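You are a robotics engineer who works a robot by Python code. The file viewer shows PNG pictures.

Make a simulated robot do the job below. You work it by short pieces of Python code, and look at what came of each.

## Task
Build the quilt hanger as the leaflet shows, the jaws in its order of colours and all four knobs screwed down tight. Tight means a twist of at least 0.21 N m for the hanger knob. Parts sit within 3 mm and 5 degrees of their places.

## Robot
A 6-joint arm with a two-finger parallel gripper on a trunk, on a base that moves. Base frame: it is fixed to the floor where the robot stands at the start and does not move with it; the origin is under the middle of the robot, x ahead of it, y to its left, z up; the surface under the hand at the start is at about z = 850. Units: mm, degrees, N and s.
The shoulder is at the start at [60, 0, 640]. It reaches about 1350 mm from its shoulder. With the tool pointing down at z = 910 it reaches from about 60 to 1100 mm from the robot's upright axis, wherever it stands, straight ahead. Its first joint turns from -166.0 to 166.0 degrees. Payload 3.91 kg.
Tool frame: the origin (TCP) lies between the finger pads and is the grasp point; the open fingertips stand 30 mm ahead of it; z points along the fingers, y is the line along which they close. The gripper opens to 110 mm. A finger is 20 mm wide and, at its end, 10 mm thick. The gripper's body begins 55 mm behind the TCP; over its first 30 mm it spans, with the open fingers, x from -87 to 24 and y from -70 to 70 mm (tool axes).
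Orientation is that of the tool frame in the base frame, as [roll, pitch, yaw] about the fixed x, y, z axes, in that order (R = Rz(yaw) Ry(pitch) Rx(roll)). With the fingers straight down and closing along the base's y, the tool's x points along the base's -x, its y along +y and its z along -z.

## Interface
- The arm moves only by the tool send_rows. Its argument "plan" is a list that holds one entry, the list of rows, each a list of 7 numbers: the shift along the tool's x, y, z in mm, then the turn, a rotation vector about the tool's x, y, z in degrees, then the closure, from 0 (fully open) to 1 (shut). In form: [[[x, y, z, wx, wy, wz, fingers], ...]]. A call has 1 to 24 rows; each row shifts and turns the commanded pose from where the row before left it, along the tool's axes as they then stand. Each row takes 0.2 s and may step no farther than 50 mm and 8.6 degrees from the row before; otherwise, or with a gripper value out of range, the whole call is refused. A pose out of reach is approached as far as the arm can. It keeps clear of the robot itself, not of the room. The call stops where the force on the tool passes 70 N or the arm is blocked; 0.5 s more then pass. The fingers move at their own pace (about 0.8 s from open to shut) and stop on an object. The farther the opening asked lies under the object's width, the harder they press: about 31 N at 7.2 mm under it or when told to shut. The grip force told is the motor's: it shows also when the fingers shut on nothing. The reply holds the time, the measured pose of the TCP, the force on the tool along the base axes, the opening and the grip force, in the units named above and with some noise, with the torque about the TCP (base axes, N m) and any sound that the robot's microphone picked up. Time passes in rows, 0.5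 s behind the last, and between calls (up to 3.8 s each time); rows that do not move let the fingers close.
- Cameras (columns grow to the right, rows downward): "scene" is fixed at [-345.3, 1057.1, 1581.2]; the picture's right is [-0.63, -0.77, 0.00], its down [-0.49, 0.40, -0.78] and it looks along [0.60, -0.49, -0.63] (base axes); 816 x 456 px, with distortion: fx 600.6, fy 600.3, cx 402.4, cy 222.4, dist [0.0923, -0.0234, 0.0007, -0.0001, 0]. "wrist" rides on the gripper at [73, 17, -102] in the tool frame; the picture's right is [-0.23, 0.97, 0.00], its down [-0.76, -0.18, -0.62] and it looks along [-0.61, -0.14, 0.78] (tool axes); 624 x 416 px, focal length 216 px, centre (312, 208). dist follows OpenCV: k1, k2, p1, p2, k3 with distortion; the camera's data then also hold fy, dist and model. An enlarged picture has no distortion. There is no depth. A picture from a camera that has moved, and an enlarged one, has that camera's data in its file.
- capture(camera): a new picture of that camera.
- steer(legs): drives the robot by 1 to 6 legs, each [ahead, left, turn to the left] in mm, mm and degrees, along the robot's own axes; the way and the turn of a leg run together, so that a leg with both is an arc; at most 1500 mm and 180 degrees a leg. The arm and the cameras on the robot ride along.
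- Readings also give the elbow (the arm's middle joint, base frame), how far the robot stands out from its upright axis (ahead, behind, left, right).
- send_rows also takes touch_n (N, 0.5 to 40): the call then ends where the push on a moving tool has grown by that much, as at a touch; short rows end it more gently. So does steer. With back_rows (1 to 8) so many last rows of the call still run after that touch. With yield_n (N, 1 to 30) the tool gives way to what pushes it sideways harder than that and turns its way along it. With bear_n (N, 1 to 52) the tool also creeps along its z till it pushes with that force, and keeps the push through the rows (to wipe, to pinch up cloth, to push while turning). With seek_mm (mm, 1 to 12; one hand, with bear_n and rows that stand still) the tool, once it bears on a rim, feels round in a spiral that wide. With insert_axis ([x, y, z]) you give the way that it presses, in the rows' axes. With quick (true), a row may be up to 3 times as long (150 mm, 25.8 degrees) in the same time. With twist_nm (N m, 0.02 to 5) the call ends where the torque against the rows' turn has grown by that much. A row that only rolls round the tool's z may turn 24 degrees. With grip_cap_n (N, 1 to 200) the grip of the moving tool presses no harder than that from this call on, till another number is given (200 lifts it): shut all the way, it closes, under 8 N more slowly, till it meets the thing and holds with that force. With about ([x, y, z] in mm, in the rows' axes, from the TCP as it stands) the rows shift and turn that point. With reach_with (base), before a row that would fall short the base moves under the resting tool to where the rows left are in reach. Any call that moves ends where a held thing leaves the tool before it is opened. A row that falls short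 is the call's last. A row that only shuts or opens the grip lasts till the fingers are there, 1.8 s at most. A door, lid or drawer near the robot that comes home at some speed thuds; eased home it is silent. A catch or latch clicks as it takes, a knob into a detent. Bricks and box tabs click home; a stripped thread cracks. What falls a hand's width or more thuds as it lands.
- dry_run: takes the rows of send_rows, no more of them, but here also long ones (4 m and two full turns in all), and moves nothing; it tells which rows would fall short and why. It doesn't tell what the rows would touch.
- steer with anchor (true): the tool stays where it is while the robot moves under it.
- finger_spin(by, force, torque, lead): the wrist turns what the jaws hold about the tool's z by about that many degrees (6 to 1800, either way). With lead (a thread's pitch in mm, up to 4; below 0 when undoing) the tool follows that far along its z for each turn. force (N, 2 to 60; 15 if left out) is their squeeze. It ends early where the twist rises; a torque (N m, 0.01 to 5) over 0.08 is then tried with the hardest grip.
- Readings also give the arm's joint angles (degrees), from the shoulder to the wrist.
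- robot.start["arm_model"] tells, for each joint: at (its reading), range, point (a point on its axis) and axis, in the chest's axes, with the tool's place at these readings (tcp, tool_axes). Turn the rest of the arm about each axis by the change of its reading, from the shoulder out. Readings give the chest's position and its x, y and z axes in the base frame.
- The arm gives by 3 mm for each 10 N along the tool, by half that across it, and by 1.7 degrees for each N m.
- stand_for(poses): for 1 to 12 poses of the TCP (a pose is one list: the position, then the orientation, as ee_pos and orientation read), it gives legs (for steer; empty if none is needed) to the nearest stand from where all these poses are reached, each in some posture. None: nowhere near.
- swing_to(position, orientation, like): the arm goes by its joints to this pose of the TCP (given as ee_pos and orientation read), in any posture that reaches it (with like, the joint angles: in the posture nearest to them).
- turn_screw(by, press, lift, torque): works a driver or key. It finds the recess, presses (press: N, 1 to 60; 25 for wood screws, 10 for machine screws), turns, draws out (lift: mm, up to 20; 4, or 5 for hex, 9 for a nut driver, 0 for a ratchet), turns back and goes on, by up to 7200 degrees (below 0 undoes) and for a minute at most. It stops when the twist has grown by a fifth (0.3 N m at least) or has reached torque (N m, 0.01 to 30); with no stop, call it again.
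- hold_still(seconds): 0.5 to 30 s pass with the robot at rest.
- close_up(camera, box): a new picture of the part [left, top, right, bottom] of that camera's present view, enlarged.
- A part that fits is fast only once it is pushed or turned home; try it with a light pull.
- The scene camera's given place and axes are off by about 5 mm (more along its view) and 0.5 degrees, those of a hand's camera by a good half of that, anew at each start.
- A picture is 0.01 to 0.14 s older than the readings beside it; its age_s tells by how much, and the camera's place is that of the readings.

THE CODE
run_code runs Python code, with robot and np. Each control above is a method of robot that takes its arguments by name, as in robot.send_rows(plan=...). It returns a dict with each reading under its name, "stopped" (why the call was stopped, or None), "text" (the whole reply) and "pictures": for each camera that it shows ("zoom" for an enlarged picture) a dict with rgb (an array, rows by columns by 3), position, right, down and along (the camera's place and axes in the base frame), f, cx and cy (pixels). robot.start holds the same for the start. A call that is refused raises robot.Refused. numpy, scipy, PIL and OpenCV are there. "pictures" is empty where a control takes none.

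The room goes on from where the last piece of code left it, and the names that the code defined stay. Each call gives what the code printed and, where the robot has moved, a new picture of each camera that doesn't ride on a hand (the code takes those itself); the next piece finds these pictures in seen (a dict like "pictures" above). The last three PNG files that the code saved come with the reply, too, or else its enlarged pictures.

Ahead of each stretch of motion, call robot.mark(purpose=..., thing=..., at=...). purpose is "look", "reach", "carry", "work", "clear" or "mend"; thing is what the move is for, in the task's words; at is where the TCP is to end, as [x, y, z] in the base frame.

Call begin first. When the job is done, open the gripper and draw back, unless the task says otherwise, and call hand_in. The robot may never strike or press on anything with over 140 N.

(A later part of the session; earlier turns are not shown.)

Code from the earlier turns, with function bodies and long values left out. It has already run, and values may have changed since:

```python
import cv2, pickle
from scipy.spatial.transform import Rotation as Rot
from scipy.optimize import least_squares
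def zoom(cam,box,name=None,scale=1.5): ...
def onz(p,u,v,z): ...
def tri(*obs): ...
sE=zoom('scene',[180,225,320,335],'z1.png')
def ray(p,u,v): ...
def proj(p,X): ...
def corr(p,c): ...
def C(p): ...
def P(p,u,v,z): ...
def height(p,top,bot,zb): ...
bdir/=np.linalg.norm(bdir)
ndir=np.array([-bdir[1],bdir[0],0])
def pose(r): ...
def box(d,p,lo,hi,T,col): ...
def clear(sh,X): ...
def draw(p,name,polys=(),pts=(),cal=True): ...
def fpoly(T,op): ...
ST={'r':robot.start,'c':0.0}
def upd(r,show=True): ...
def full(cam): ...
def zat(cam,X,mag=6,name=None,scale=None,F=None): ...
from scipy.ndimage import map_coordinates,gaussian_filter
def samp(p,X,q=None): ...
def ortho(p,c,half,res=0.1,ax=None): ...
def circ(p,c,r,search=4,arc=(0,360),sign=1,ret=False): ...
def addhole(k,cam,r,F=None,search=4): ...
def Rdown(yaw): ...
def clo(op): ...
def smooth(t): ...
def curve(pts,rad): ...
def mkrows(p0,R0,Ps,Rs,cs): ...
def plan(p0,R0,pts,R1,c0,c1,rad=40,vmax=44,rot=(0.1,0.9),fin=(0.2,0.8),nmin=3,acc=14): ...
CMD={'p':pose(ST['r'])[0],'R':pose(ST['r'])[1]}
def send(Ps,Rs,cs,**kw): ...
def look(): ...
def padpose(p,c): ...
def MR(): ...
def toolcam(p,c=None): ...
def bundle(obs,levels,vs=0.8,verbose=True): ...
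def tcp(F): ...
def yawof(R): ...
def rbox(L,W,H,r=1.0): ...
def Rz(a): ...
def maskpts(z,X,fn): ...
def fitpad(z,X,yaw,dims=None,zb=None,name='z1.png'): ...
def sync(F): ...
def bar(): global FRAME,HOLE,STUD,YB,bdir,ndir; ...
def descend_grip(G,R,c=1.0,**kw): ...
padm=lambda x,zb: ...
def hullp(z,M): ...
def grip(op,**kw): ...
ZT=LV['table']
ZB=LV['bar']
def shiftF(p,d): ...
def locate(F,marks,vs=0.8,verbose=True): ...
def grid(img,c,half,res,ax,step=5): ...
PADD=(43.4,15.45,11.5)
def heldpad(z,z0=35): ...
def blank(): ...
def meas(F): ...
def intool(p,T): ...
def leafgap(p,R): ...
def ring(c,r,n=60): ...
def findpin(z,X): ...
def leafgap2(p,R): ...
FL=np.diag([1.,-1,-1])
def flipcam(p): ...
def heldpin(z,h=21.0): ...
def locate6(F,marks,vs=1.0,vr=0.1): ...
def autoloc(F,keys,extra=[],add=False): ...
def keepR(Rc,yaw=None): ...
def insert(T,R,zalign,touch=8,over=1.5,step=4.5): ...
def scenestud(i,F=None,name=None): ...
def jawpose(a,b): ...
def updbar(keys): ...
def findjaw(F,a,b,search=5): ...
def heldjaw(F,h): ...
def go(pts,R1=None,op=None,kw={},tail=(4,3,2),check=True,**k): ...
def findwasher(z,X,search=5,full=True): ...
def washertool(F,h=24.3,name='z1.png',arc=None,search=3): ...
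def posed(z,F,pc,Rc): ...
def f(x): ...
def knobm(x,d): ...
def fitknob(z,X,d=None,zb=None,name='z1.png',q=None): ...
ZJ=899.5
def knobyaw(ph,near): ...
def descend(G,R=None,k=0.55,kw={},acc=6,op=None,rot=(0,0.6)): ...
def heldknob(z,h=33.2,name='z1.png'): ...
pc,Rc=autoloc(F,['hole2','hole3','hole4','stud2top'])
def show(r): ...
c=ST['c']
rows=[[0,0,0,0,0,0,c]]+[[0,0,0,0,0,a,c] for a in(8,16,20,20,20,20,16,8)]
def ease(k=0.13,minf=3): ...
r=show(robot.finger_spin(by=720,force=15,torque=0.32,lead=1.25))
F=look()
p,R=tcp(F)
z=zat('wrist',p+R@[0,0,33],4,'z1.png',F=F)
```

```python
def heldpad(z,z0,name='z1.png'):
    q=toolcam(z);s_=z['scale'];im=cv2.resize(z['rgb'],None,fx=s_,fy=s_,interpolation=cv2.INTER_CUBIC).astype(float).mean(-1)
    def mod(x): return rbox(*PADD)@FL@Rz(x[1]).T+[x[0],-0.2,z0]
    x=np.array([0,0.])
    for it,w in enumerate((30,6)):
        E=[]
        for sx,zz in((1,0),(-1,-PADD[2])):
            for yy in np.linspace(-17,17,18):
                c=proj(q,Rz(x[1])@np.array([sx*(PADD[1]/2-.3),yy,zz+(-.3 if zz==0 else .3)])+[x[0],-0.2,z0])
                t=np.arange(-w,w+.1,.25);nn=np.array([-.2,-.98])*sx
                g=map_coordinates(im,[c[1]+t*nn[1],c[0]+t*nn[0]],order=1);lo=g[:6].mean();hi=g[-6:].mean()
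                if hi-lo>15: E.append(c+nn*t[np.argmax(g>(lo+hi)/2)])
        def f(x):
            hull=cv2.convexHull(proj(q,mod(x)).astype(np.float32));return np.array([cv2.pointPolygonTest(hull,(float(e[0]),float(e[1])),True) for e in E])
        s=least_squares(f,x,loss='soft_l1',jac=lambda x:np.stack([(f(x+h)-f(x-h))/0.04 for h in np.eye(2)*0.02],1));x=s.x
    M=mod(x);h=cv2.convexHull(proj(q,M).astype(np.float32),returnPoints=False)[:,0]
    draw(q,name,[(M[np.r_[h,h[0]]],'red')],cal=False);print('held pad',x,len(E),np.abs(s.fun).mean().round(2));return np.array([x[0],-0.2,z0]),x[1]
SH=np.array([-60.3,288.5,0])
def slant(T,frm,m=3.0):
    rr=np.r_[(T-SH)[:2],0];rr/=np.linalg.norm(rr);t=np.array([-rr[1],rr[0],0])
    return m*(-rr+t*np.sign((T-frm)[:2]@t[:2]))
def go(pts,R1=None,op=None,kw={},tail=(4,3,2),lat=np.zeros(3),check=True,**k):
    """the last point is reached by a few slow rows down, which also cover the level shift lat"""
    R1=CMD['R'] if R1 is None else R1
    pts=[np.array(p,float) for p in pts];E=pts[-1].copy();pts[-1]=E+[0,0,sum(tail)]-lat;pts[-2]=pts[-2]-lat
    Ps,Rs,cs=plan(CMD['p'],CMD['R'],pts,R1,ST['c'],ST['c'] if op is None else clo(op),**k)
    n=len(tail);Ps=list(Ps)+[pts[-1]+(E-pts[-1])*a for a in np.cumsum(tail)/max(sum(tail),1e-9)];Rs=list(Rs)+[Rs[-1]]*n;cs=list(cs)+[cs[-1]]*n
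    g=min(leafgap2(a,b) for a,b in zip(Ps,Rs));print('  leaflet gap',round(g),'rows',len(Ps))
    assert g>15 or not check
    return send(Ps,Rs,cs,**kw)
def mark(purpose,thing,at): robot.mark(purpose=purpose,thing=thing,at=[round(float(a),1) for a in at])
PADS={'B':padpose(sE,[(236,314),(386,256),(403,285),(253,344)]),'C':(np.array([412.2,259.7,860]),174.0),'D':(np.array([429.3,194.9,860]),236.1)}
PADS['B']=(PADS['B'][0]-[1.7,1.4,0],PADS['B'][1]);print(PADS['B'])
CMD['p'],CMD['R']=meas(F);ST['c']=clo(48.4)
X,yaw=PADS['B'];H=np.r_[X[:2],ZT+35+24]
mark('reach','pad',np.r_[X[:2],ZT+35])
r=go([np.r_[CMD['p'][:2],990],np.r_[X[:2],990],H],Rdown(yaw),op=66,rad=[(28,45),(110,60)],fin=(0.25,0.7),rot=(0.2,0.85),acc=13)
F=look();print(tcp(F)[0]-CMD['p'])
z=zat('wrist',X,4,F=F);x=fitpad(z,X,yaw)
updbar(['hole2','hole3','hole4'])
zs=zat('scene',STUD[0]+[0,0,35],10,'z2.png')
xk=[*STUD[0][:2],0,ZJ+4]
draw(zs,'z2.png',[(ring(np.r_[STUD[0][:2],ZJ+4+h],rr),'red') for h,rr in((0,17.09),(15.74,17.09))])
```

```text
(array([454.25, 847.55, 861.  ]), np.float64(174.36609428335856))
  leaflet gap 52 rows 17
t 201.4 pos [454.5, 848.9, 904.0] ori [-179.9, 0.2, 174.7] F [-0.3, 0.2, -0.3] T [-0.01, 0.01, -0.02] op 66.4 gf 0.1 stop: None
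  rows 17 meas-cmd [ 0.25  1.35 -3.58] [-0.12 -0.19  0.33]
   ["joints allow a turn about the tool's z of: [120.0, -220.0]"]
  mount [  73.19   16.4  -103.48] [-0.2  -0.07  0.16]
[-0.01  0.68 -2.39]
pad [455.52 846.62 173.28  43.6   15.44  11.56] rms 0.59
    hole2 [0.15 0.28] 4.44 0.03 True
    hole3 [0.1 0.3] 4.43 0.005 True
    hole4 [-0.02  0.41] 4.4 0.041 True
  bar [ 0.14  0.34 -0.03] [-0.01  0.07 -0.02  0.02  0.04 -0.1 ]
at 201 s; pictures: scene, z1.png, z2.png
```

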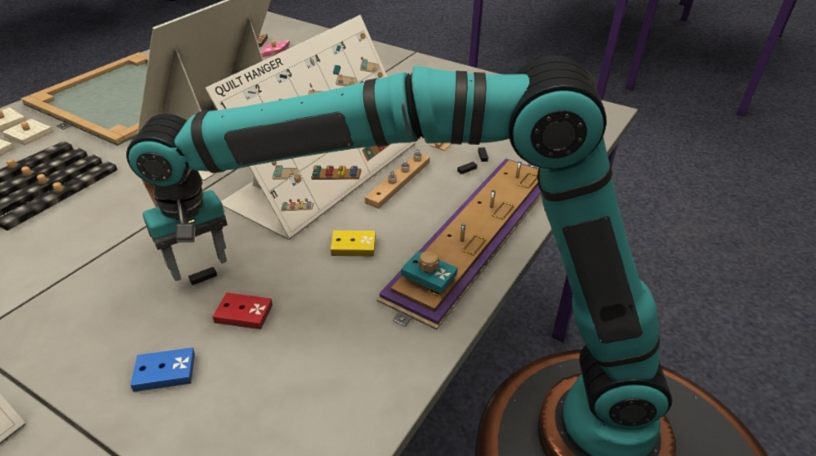

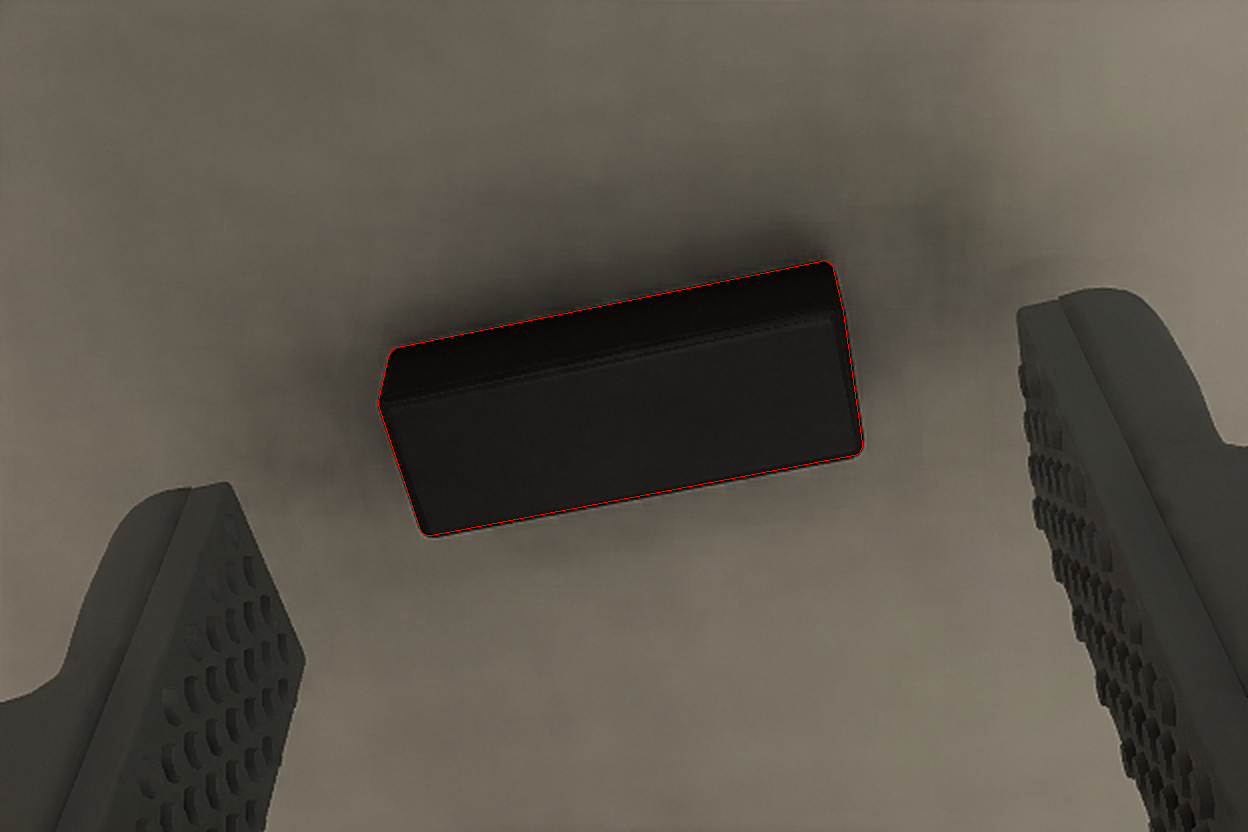

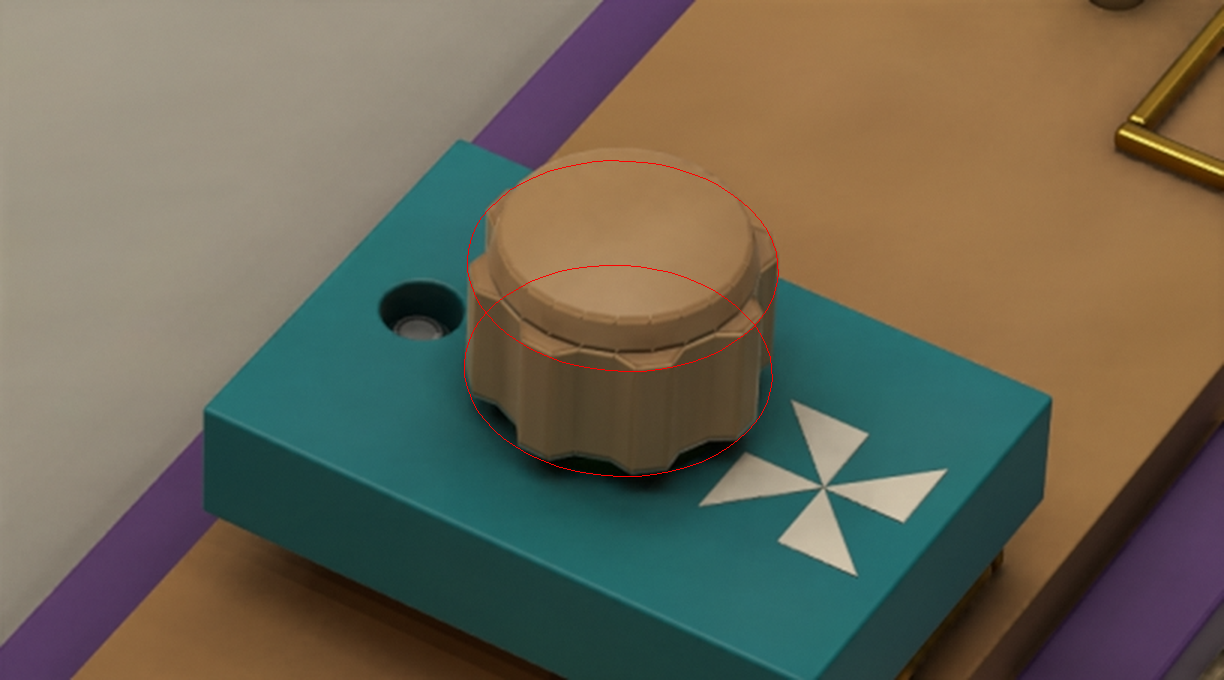

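```python
def pickpad(F,x):
    sync(F);G=np.r_[x[:2],ZT+35]
    r=descend(G,Rdown(x[2]),kw=dict(touch_n=4),acc=5)
    assert r['stopped'] is None
    F=look();h=meas(F)[0][2]-ZT
    r=grip(37.5);assert 40<r['opening']<45
    F=look();CMD['p']=0.5*(CMD['p']+meas(F)[0]);print('height in hand',h);return h
def marksfor(i):
    return [k for j in range(1,4) for k in(['hole%d'%(j+1)] if j!=i and j not in FILLED else [])+['stud%dtop'%(j+1)]]
FILLED={0}
def carrypad(i,h):
    T=np.r_[FRAME[i][:2],ZB+h];p=CMD['p'];a=slant(T,p)
    mark('carry','pad',T)
    r=go([np.r_[p[:2],980],np.r_[(T-a)[:2],980],T-a+[0,0,22]],Rdown(YB),rad=[(70,70),(45,30)],lat=1.2*a,acc=14)
    F=look();pc,Rc=autoloc(F,marksfor(i));print(pc-CMD['p'],yawof(Rc),Rc[:,2]*57.3)
    z=zat('wrist',FRAME[i]+[0,0,14],4,F=F);hp,hy=heldpad(z,h)
    o1,_=ortho(C.__call__(z) if False else z,FRAME[i]+[0,0,2.8]+(tcp(F)[0]-pc),(30,16),0.07,(bdir,ndir));grid(o1,0,(30,16),0.07,0).save('z2.png')
    return F,pc,Rc,hp,hy
h=pickpad(F,x)
F,pc,Rc,hp,hy=carrypad(1,h)
```

```text
t 202.9 pos [455.4, 846.5, 884.0] ori [179.9, -0.3, 173.1] F [-0.2, 0.2, 0.1] T [0.01, 0.0, 0.0] op 66.4 gf 0.0 stop: None
  rows 4 meas-cmd [-0.12 -0.12  0.42] [ 0.13  0.29 -0.18]
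   ["joints allow a turn about the tool's z of: [110.0, -220.0]"]
  mount [  74.17   16.75 -103.08] [-0.03 -0.09 -0.03]
t 203.6 pos [454.4, 846.9, 883.7] ori [-180.0, -0.4, 173.1] F [-1.4, -0.5, 1.1] T [-0.01, 0.03, 0.01] op 43.1 gf 21.4 stop: None
  rows 1 meas-cmd [-1.12  0.28  0.12] [ 0.05  0.4  -0.18]
   ['mean force: [-0.04, 0.17, 0.46]', "joints allow a turn about the tool's z of: [110.0, -220.0]"]
  mount [  72.19   15.33 -104.2 ] [-0.05 -0.06 -0.08]
height in hand 35.98531066097769
  leaflet gap 23 rows 19
t 208.3 pos [206.2, 445.5, 931.3] ori [-179.9, -0.3, -161.9] F [0.5, 0.3, 0.0] T [0.01, -0.02, -0.01] op 43.1 gf 21.8 stop: None
  rows 19 meas-cmd [-0.34 -0.42  1.49] [-0.19  0.25 -0.11]
   ["joints allow a turn about the tool's z of: [160.0, -180.0]"]
  mount [  74.01   17.73 -102.75] [-0.17 -0.02  0.04]
    stud2top [-0.55  1.13] 2.96 0.032 True
    hole3 [-0.58  1.33] 4.47 0.004 True
    stud3top [-0.48  0.99] 2.97 0.032 True
    hole4 [-0.66  1.68] 4.41 0.045 True
    stud4top [-0.36  0.97] 2.96 0.042 True
  locate [ 0.73 -0.87 -0.36 -0.06 -0.03 -0.07] res [ 0.4 -0.1 -2.2  0.2  0.5  0.1 -4.2  0.8  1.6 -0.8]
[-0.79 -1.11  1.57] 198.02266271868248 [ -0.26  -0.24 -57.3 ]
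held pad [-0.59 -0.39] 36 1.86
at 208 s; pictures: scene, z1.png, z2.png
```

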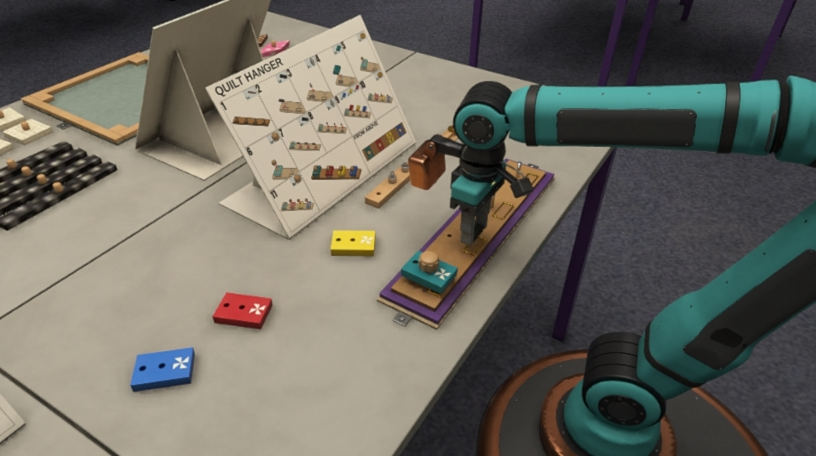

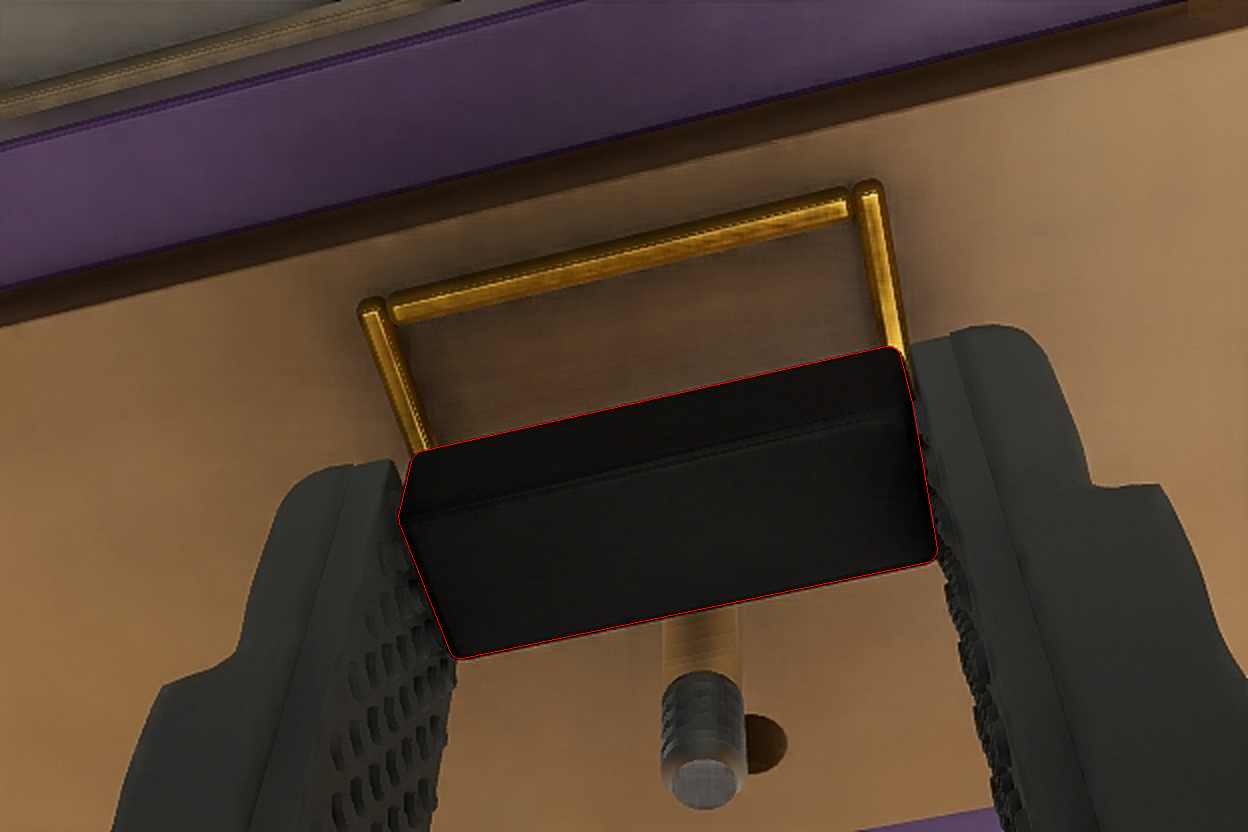

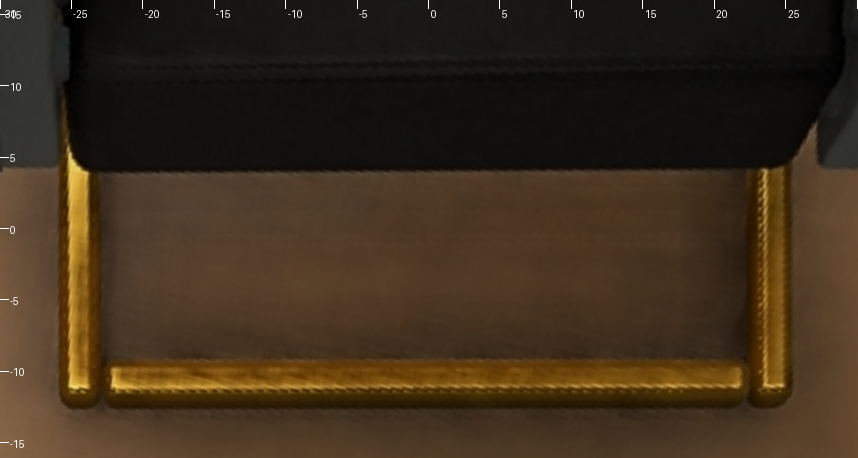

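```python
def insert(T,R,zalign,touch=8,over=1.5,step=4.5,fine=3.0):
    """slant over T while sinking to zalign, then straight down"""
    p=CMD['p'];n=max(2,int(np.ceil((p[2]-zalign)/step)));u=np.arange(1,n+1)/n;u=1-(1-u)**1.4
    w=Rot.from_matrix(CMD['R'].T@R).as_rotvec()
    Ps=[np.r_[p[:2]+(T[:2]-p[:2])*a,p[2]+(zalign-p[2])*(k+1)/n] for k,a in enumerate(u)];Rs=[CMD['R']@Rot.from_rotvec(w*a).as_matrix() for a in u]
    zend=T[2]-over;m=int(np.ceil((zalign-zend)/fine))
    for k in range(m): Ps.append(np.r_[T[:2],zalign+(zend-zalign)*(k+1)/m]);Rs.append(R)
    return send(Ps,Rs,[ST['c']]*len(Ps),touch_n=touch)
def setpad(i,pc,Rc,hp,hy):
    CMD['p'],CMD['R']=pc,Rc
    R=keepR(Rc,YB+hy);T=FRAME[i]-0.2*bdir-0.3*ndir-R@hp;print('shift',T-pc)
    r=insert(T,R,T[2]+6,touch=3,over=3)
    F=look();p2,R2=autoloc(F,marksfor(i));e=p2+R2@hp-(FRAME[i]-0.2*bdir-0.3*ndir)
    print('pad error n,b,z',e@ndir,e@bdir,e[2],'yaw',yawof(R2)-hy-YB)
    zat('wrist',FRAME[i]+[0,0,5],4,'z1.png',F=F);zat('scene',FRAME[i]+[0,0,5],10,'z2.png')
    return F,p2,R2,e
F,pc,Rc,e=setpad(1,pc,Rc,hp,hy)
```

```text
shift [ -1.12  -2.73 -23.54]
t 210.4 pos [205.4, 444.3, 908.4] ori [-179.8, -0.3, -161.9] F [0.3, 0.4, -1.1] T [-0.04, -0.02, 0.01] op 43.1 gf 21.7 stop: stopped in row 7: the force on the tool changed by as much as was asked; the commanded pose now lies on the row's line, as far along as the tool got
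  rows 7 meas-cmd [0.77 2.21 3.56] [-0.04 -0.03  0.28]
   ["joints allow a turn about the tool's z of: [160.0, -180.0]", "stopped in row 7: the force on the tool changed by as much as was asked; the commanded pose now lies on the row's line, as far along as the tool got"]
  mount [  73.66   17.02 -102.48] [-0.17 -0.16 -0.01]
    stud2top [0.33 1.35] 2.96 0.038 True
    hole3 [0.69 1.44] 4.48 0.031 True
    stud3top [0.67 1.06] 2.99 0.03 True
    hole4 [0.93 1.42] 4.45 0.061 True
    stud4top [1.09 0.66] 2.98 0.037 True
  locate [ 0.08 -1.05 -0.29 -0.03  0.04 -0.13] res [ 0.6  0.1 -2.6 -0.4  0.3  0.3 -4.   0.2  1.8 -0.3]
pad error n,b,z 0.6408026810133793 -0.7011469884055639 0.5283187381494372 yaw 0.18639931657682496
at 210 s; pictures: scene, z1.png, z2.png
```

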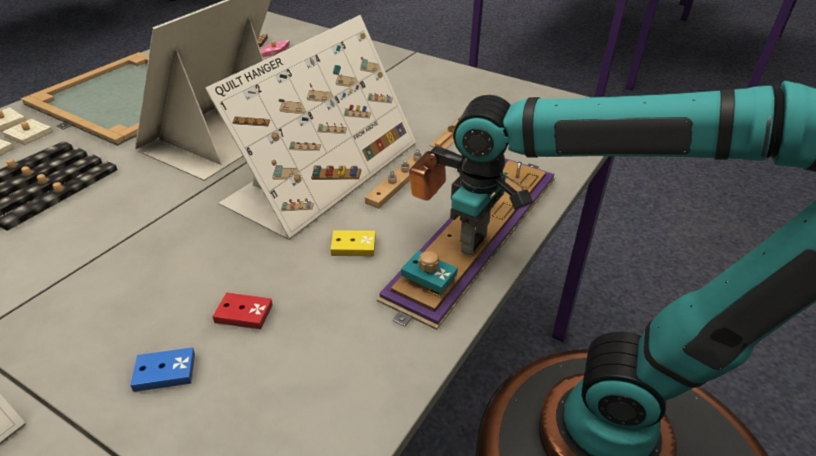

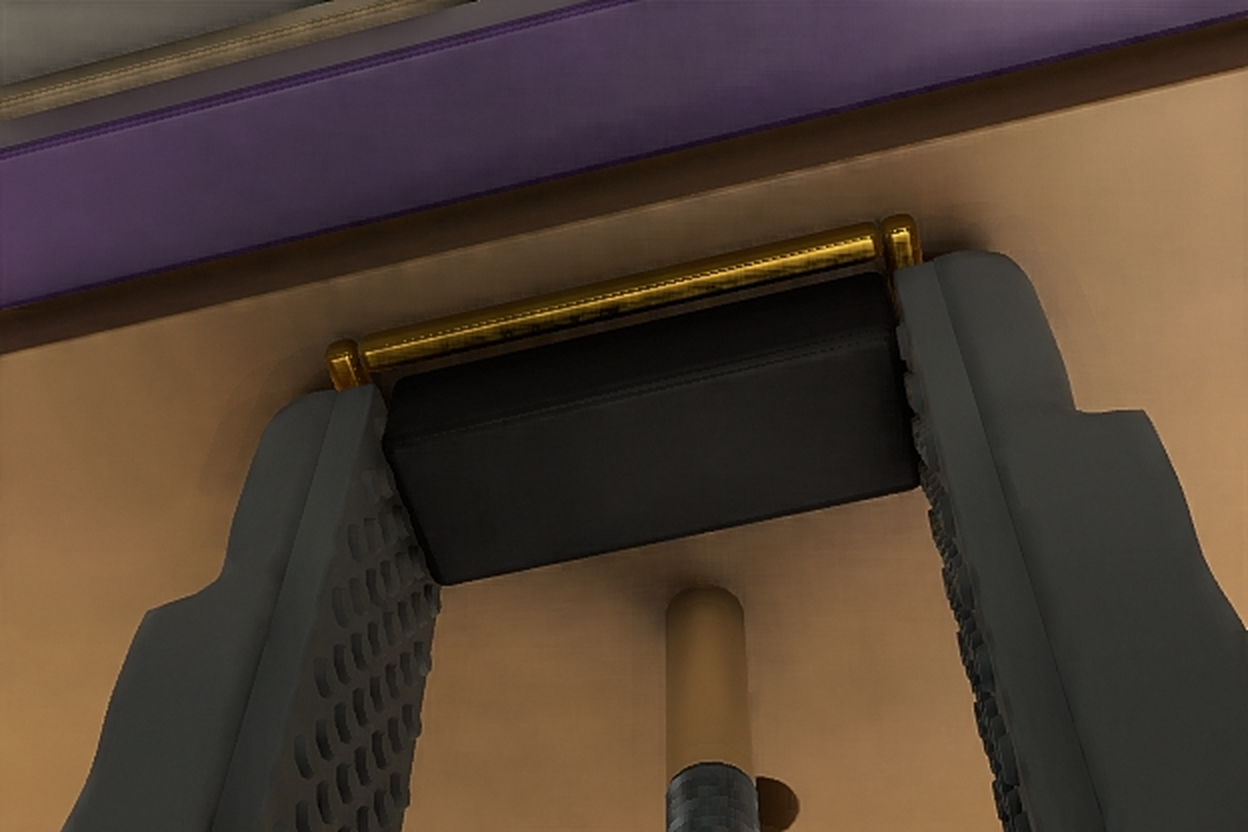

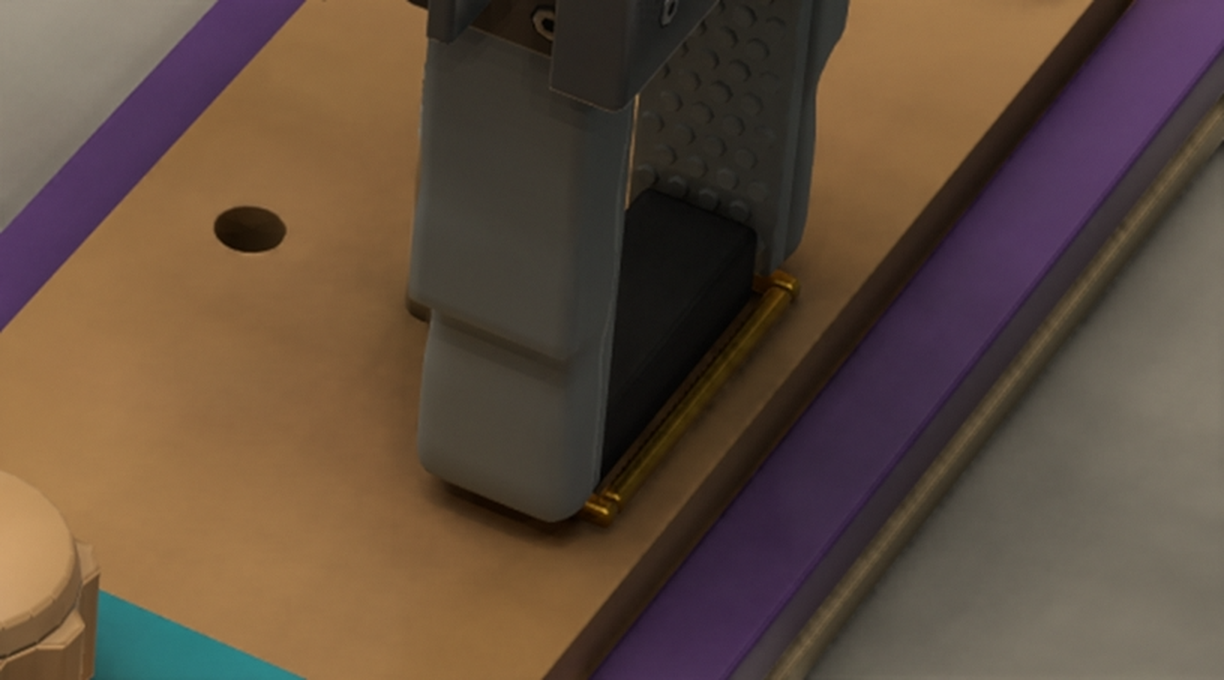

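```python
def topad(n,pc,Rc,i_prev):
    CMD['p'],CMD['R']=pc,Rc
    mark('clear','pad',np.r_[pc[:2],960]);grip(53)
    X,yaw=PADS[n];H=np.r_[X[:2],ZT+35+24]
    mark('reach','pad',np.r_[X[:2],ZT+35])
    go([np.r_[pc[:2],978],np.r_[X[:2],978],H],Rdown(yaw),op=62,rad=[(38,45),(80,55)],fin=(0.3,0.7),rot=(0.25,0.85),acc=13)
    F=look();print(tcp(F)[0]-CMD['p'])
    z=zat('wrist',X,4,F=F);x=fitpad(z,X,yaw)
    zat('scene',FRAME[i_prev]+[0,0,5],10,'z2.png');return F,x
F,x=topad('C',pc,Rc,1)
```

```text
t 211.2 pos [205.0, 445.3, 908.4] ori [-179.8, -0.3, -161.9] F [-0.1, 0.3, -1.0] T [0.0, 0.02, -0.01] op 52.9 gf 0.0 stop: None
  rows 1 meas-cmd [0.04 2.33 0.03] [-0.01  0.06  0.09]
   ['mean force: [0.1, 0.14, 0.01]', "joints allow a turn about the tool's z of: [160.0, -180.0]"]
  leaflet gap 69 rows 15
t 214.5 pos [412.3, 259.6, 906.3] ori [179.6, -0.1, 174.0] F [0.3, -1.0, 0.3] T [0.0, -0.02, -0.04] op 61.9 gf 0.1 stop: None
  rows 15 meas-cmd [ 0.1  -0.1  -1.28] [ 0.41  0.06 -0.  ]
   ["joints allow a turn about the tool's z of: [170.0, -170.0]"]
  mount [  74.     18.1  -103.65] [-0.17  0.01  0.04]
[-0.89  1.12 -0.01]
pad [412.5  260.53 173.84  43.88  15.68  11.17] rms 0.74
at 214 s; pictures: scene, z1.png, z2.png
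```

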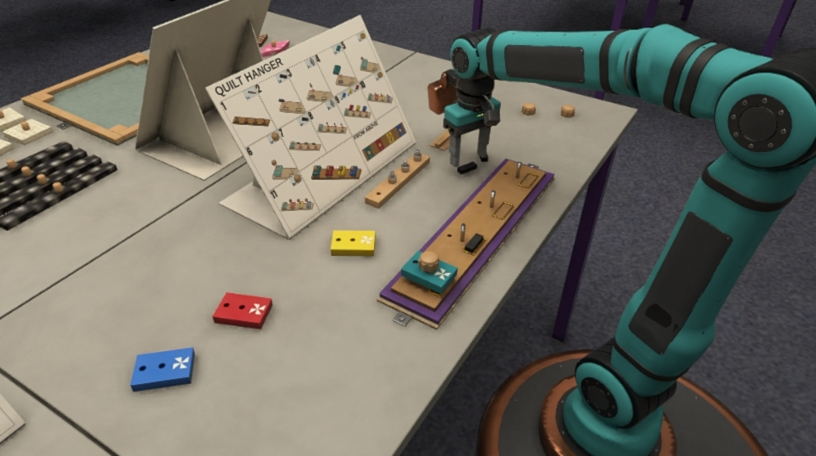

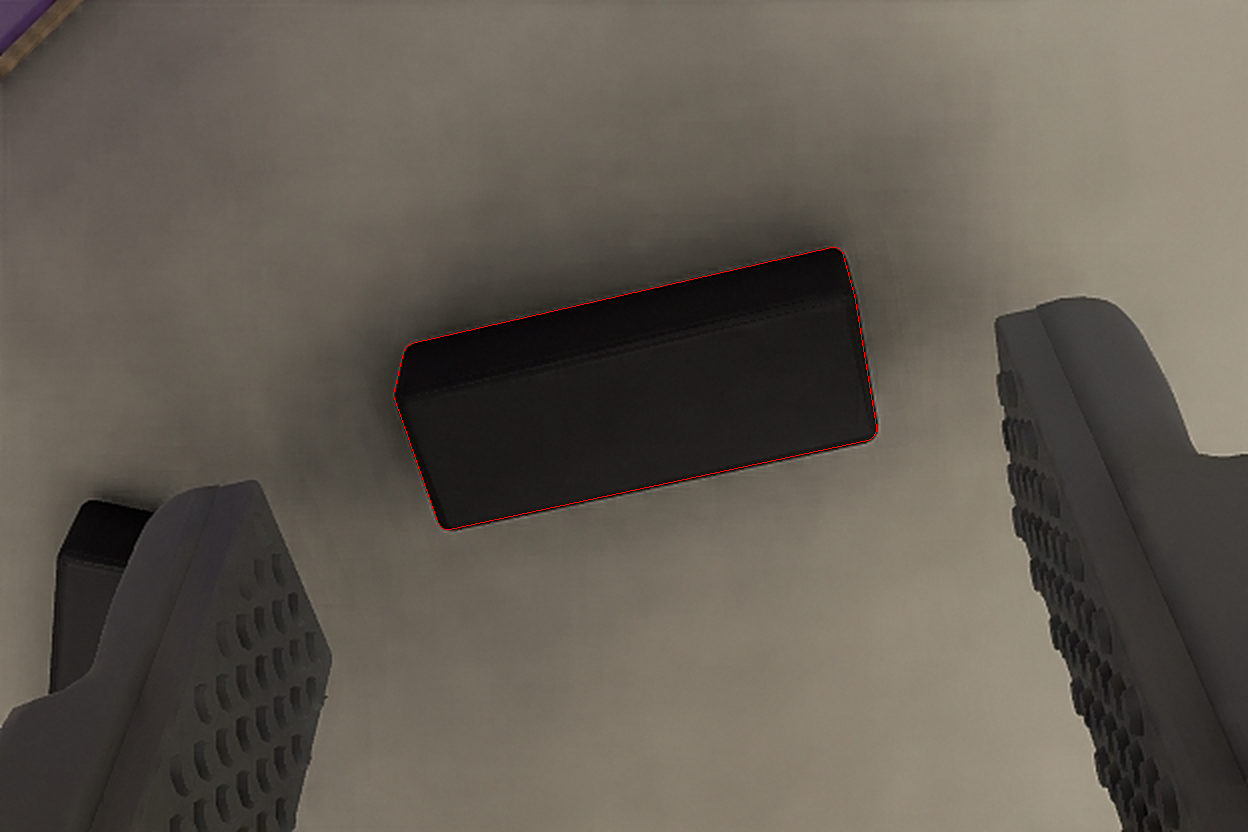

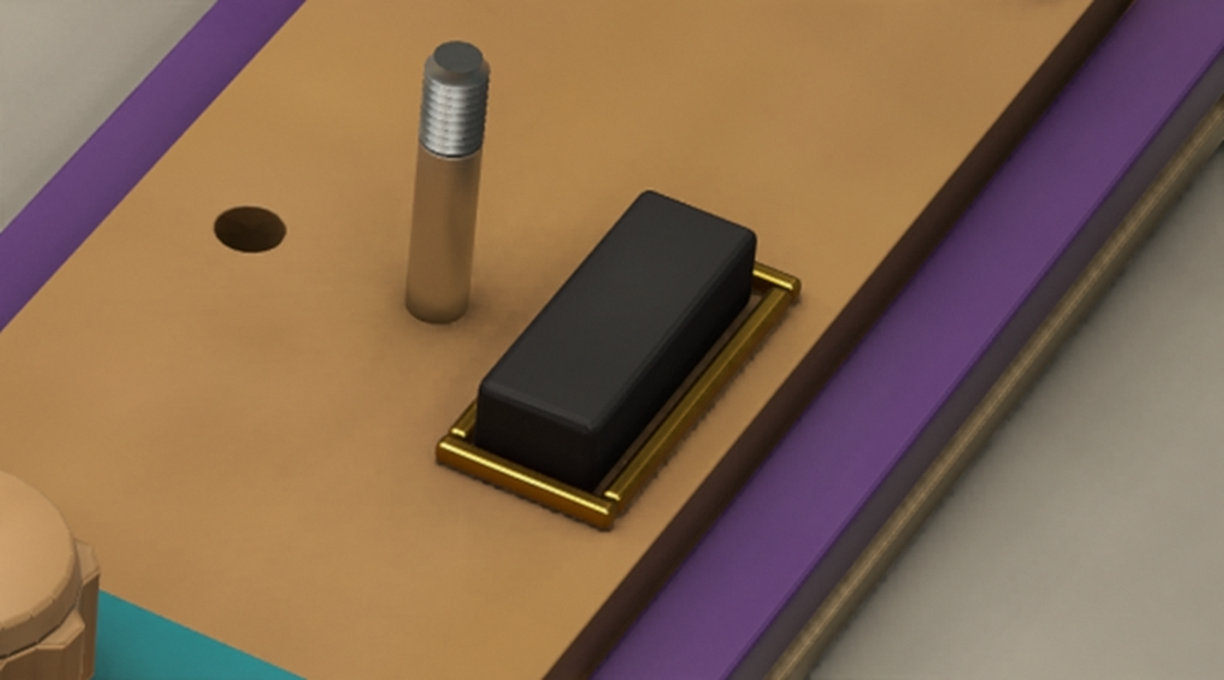

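```python
def pickpad(F,x,op=None):
    sync(F);G=np.r_[x[:2],ZT+35]
    r=descend(G,Rdown(x[2]),kw=dict(touch_n=4),acc=5,op=op)
    assert r['stopped'] is None
    F=look();h=meas(F)[0][2]-ZT
    r=grip(37.5);assert 40<r['opening']<45
    F=look();CMD['p']=0.5*(CMD['p']+meas(F)[0]);print('height in hand',h);return h
h=pickpad(F,x,57)
F,pc,Rc,hp,hy=carrypad(2,h)
```

```text
t 216.1 pos [414.0, 259.6, 883.2] ori [-179.6, -0.2, 174.1] F [0.7, 0.8, 0.3] T [-0.02, -0.02, 0.01] op 57.4 gf 0.1 stop: None
  rows 5 meas-cmd [ 1.5  -0.93 -0.38] [-0.38  0.24  0.26]
   ["joints allow a turn about the tool's z of: [170.0, -170.0]"]
  mount [  73.32   15.68 -100.96] [-0.2  -0.25  0.22]
t 217.1 pos [414.4, 259.4, 882.9] ori [-179.6, -0.3, 173.5] F [0.0, -0.3, 0.2] T [0.01, -0.02, 0.01] op 42.9 gf 21.7 stop: None
  rows 1 meas-cmd [ 1.9  -1.13 -0.68] [-0.36  0.34 -0.34]
   ['mean force: [0.05, -0.23, 0.03]', "joints allow a turn about the tool's z of: [170.0, -170.0]"]
  mount [  73.54   16.33 -102.63] [-0.26 -0.08  0.03]
height in hand 33.89932965369053
  leaflet gap 60 rows 13
t 220.1 pos [245.8, 325.2, 927.5] ori [-179.6, 0.0, -161.9] F [0.4, 0.1, 0.7] T [0.0, -0.01, 0.0] op 42.9 gf 21.0 stop: None
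  rows 13 meas-cmd [-0.6   0.25 -0.22] [-0.38 -0.12 -0.11]
   ["joints allow a turn about the tool's z of: [180.0, -160.0]"]
  mount [  73.02   15.69 -101.31] [-0.17  0.09  0.03]
    hole2 [-0.77 -0.34] 4.46 0.005 True
    stud2top [-0.62 -0.6 ] 2.96 0.003 True
    stud3top [-0.59  0.05] 2.95 0.032 True
    hole4 [-0.73  1.06] 4.44 0.034 True
    stud4top [-0.44  0.53] 2.95 0.031 True
  locate [-0.01  0.06  0.45  0.01 -0.06 -0.12] res [-1.3  0.5  1.  -0.2 -0.1 -0.  -5.3  1.1  1.7 -1.1]
[-0.36 -1.16 -0.87] 197.98232423267197 [  0.04  -0.41 -57.3 ]
held pad [0.61 0.04] 36 1.66
at 220 s; pictures: scene, z1.png, z2.png
```

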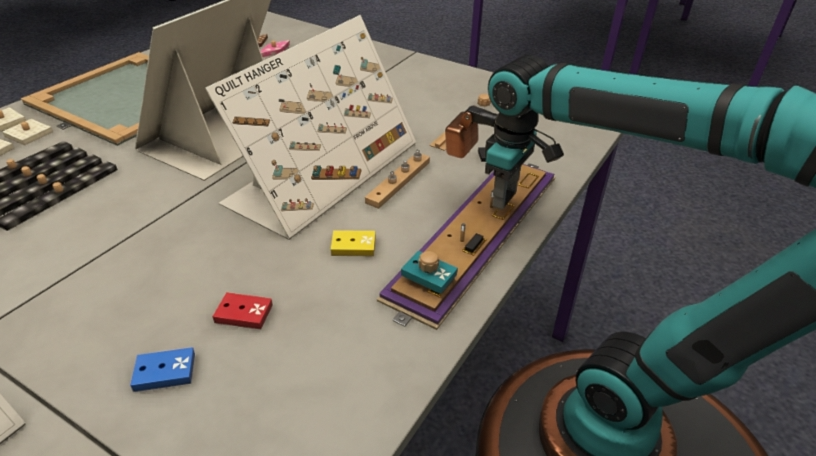

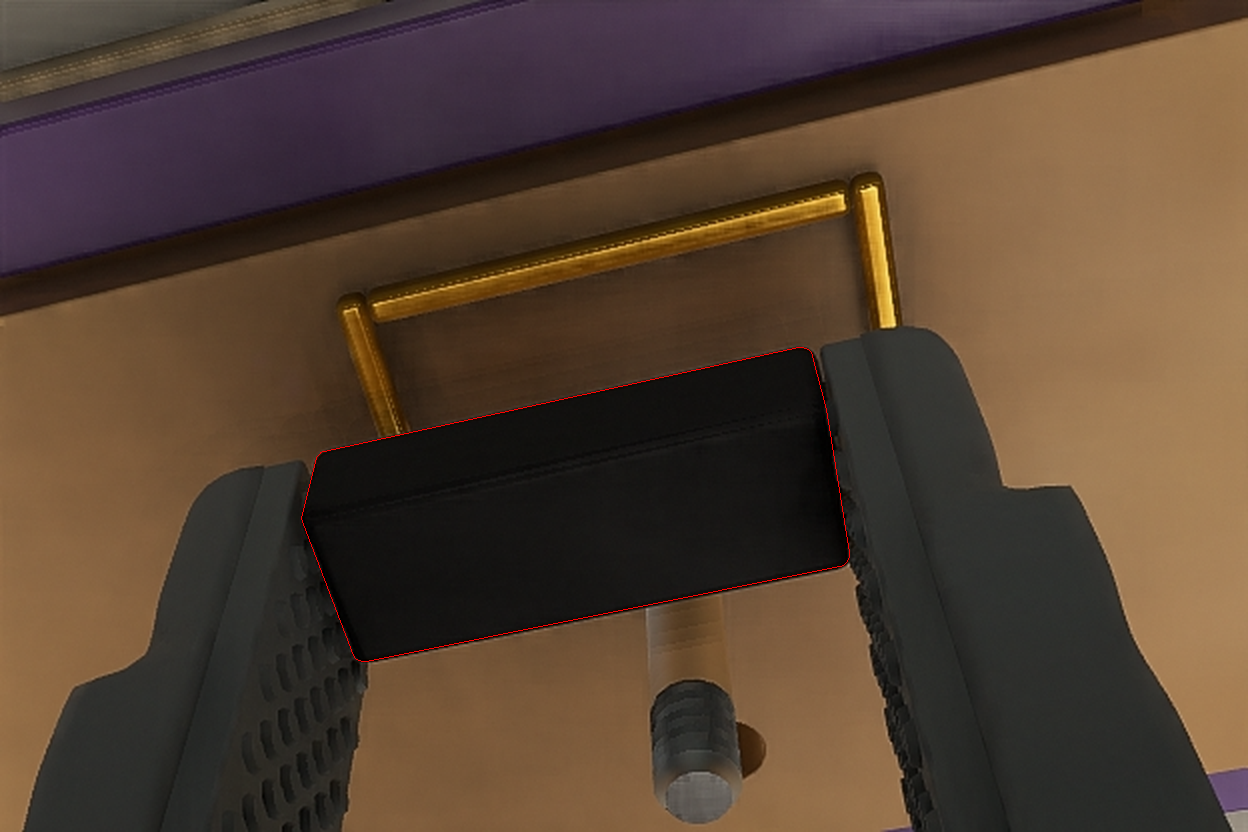

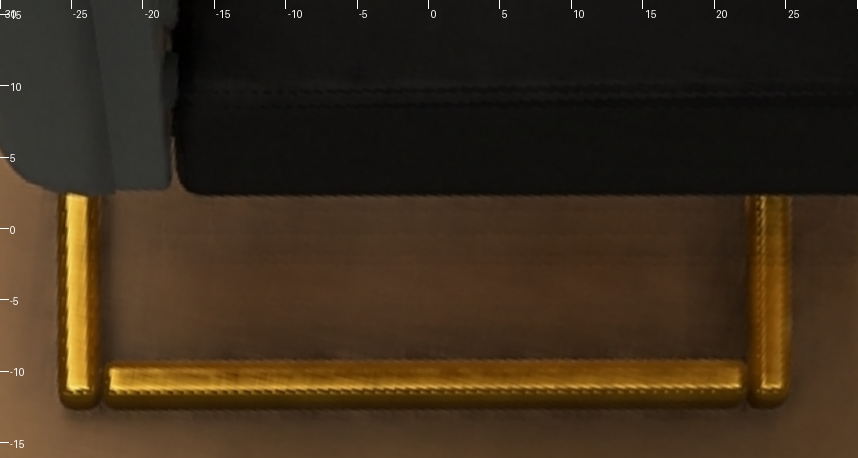

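```python
F,pc,Rc,e=setpad(2,pc,Rc,hp,hy)
if e[2]<1.6:
    F,x=topad('D',pc,Rc,2)
```

```text
shift [ -2.85   4.47 -21.13]
t 222.2 pos [243.8, 330.6, 907.1] ori [-179.6, 0.0, -161.9] F [-0.3, -0.2, 0.5] T [0.02, 0.0, -0.04] op 42.9 gf 21.4 stop: stopped in row 7: the force on the tool changed by as much as was asked; the commanded pose now lies on the row's line, as far along as the tool got
  rows 7 meas-cmd [0.62 2.33 4.37] [ 0.03 -0.09 -0.15]
   ["joints allow a turn about the tool's z of: [180.0, -160.0]", "stopped in row 7: the force on the tool changed by as much as was asked; the commanded pose now lies on the row's line, as far along as the tool got"]
  mount [  73.56   15.64 -103.31] [-0.04  0.01 -0.02]
    hole2 [-0.08  0.65] 4.49 0.036 True
    stud2top [-0.07  0.66] 2.99 0.032 True
    stud3top [0.7  0.37] 2.98 0.034 True
    hole4 [1.34 0.14] 4.49 0.037 True
    stud4top [-3.44  2.09] 3.29 0.325 False
  locate [-0.18  0.04 -0.47  0.04  0.02 -0.24] res [-0.4  0.2  0.2  0.3  0.1 -0.4 -0.1 -0.1]
pad error n,b,z 0.41550750886713994 -0.35249526983924806 1.8557850978199895 yaw -0.3315904659317539
at 222 s; pictures: scene, z1.png, z2.png
```

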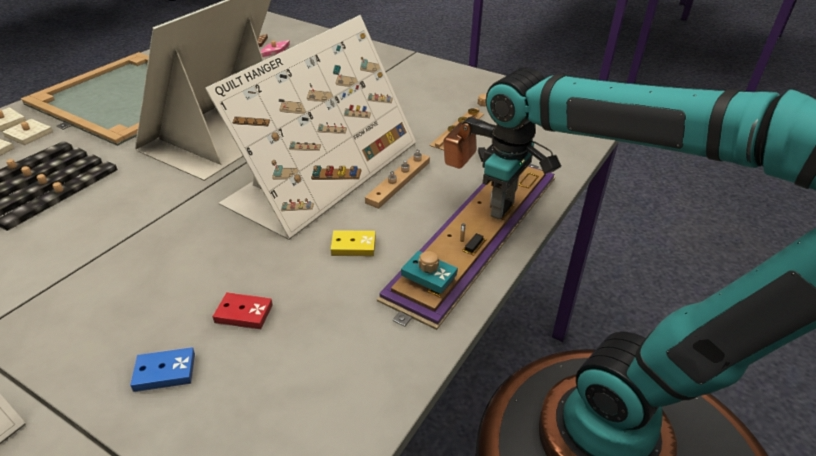

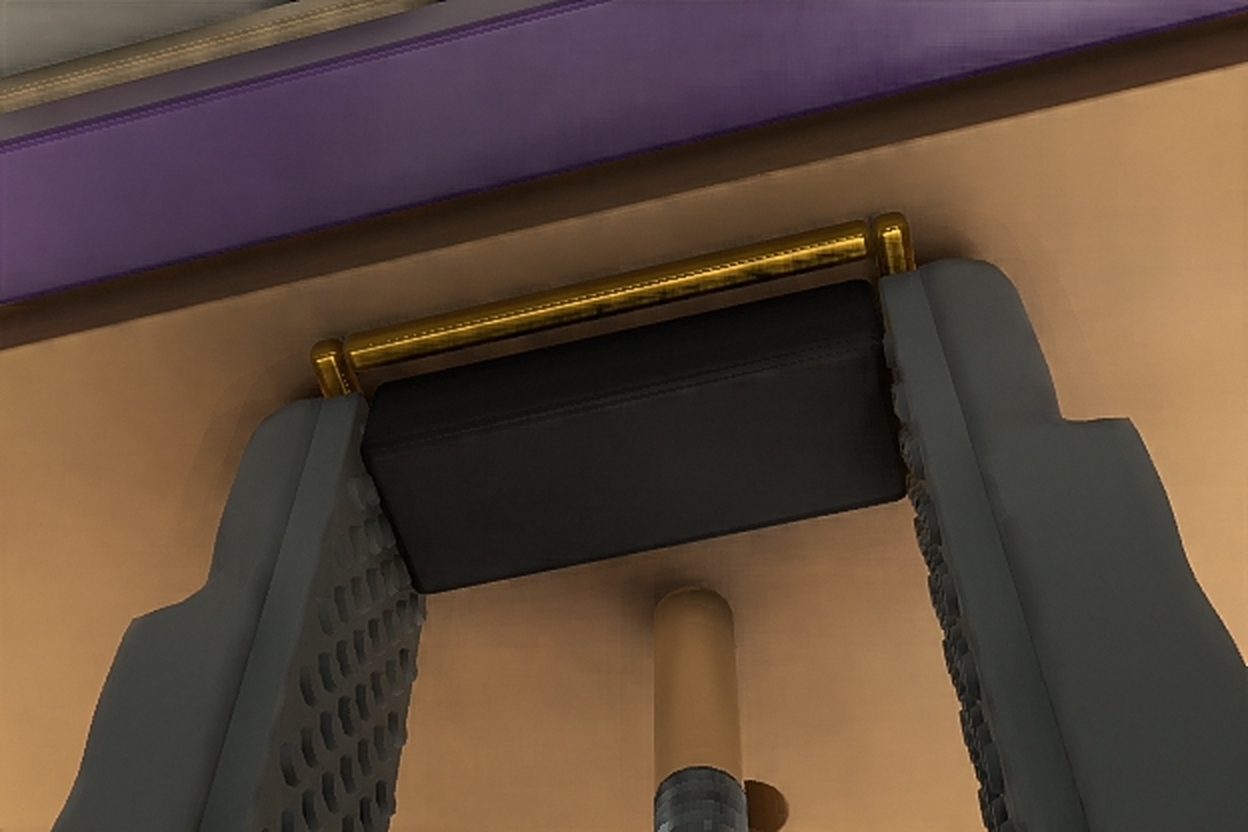

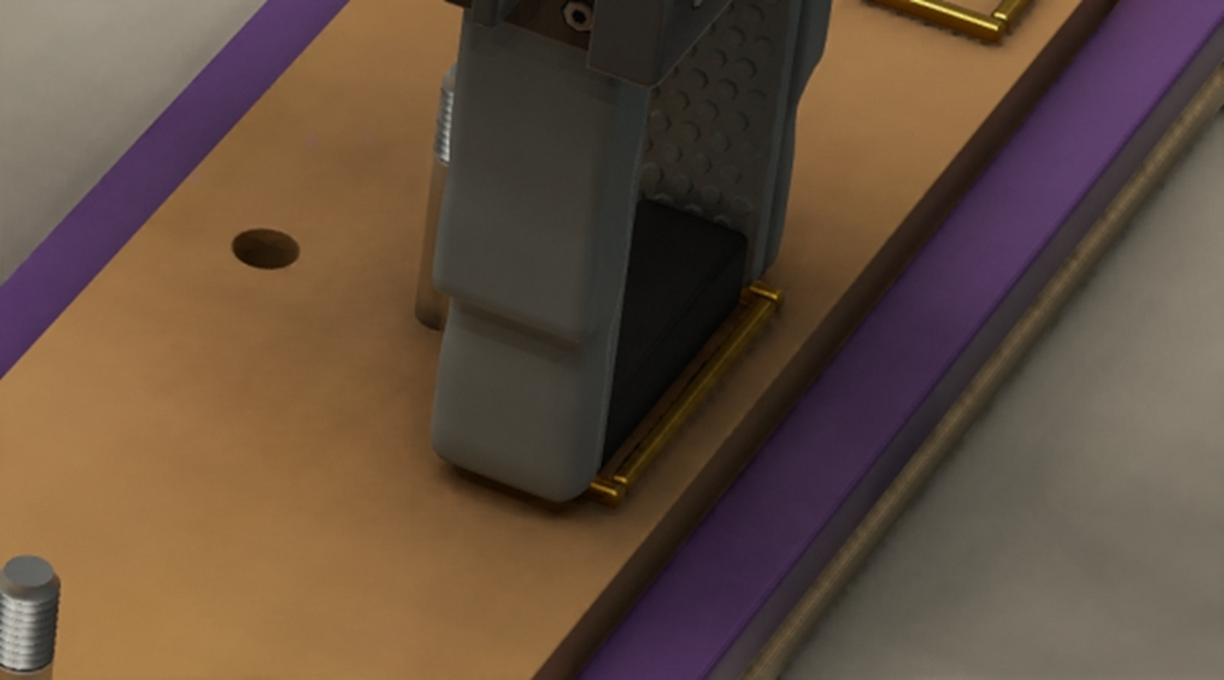

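```python
F,x=topad('D',pc,Rc,2)
```

```text
t 222.7 pos [243.6, 330.5, 907.3] ori [-179.6, -0.1, -161.5] F [-0.4, 0.0, 0.1] T [-0.04, 0.01, 0.03] op 53.0 gf 0.0 stop: None
  rows 1 meas-cmd [ 0.15  1.73 -0.28] [0.07 0.05 0.58]
   ['mean force: [0.07, -0.13, -0.12]', "joints allow a turn about the tool's z of: [180.0, -160.0]"]
  leaflet gap 78 rows 14
t 225.9 pos [431.3, 197.2, 906.0] ori [179.7, 0.2, -123.7] F [0.7, -0.8, -0.6] T [0.02, 0.02, -0.02] op 61.9 gf 0.0 stop: None
  rows 14 meas-cmd [ 2.    2.3  -1.58] [0.33 0.14 0.2 ]
   ["joints allow a turn about the tool's z of: [240.0, -100.0]"]
  mount [  73.78   16.01 -103.98] [-0.18 -0.07 -0.02]
[2.34 1.19 0.1 ]
pad [430.66 194.89 235.97  43.81  15.46  12.  ] rms 0.91
at 226 s; pictures: scene, z1.png, z2.png
```

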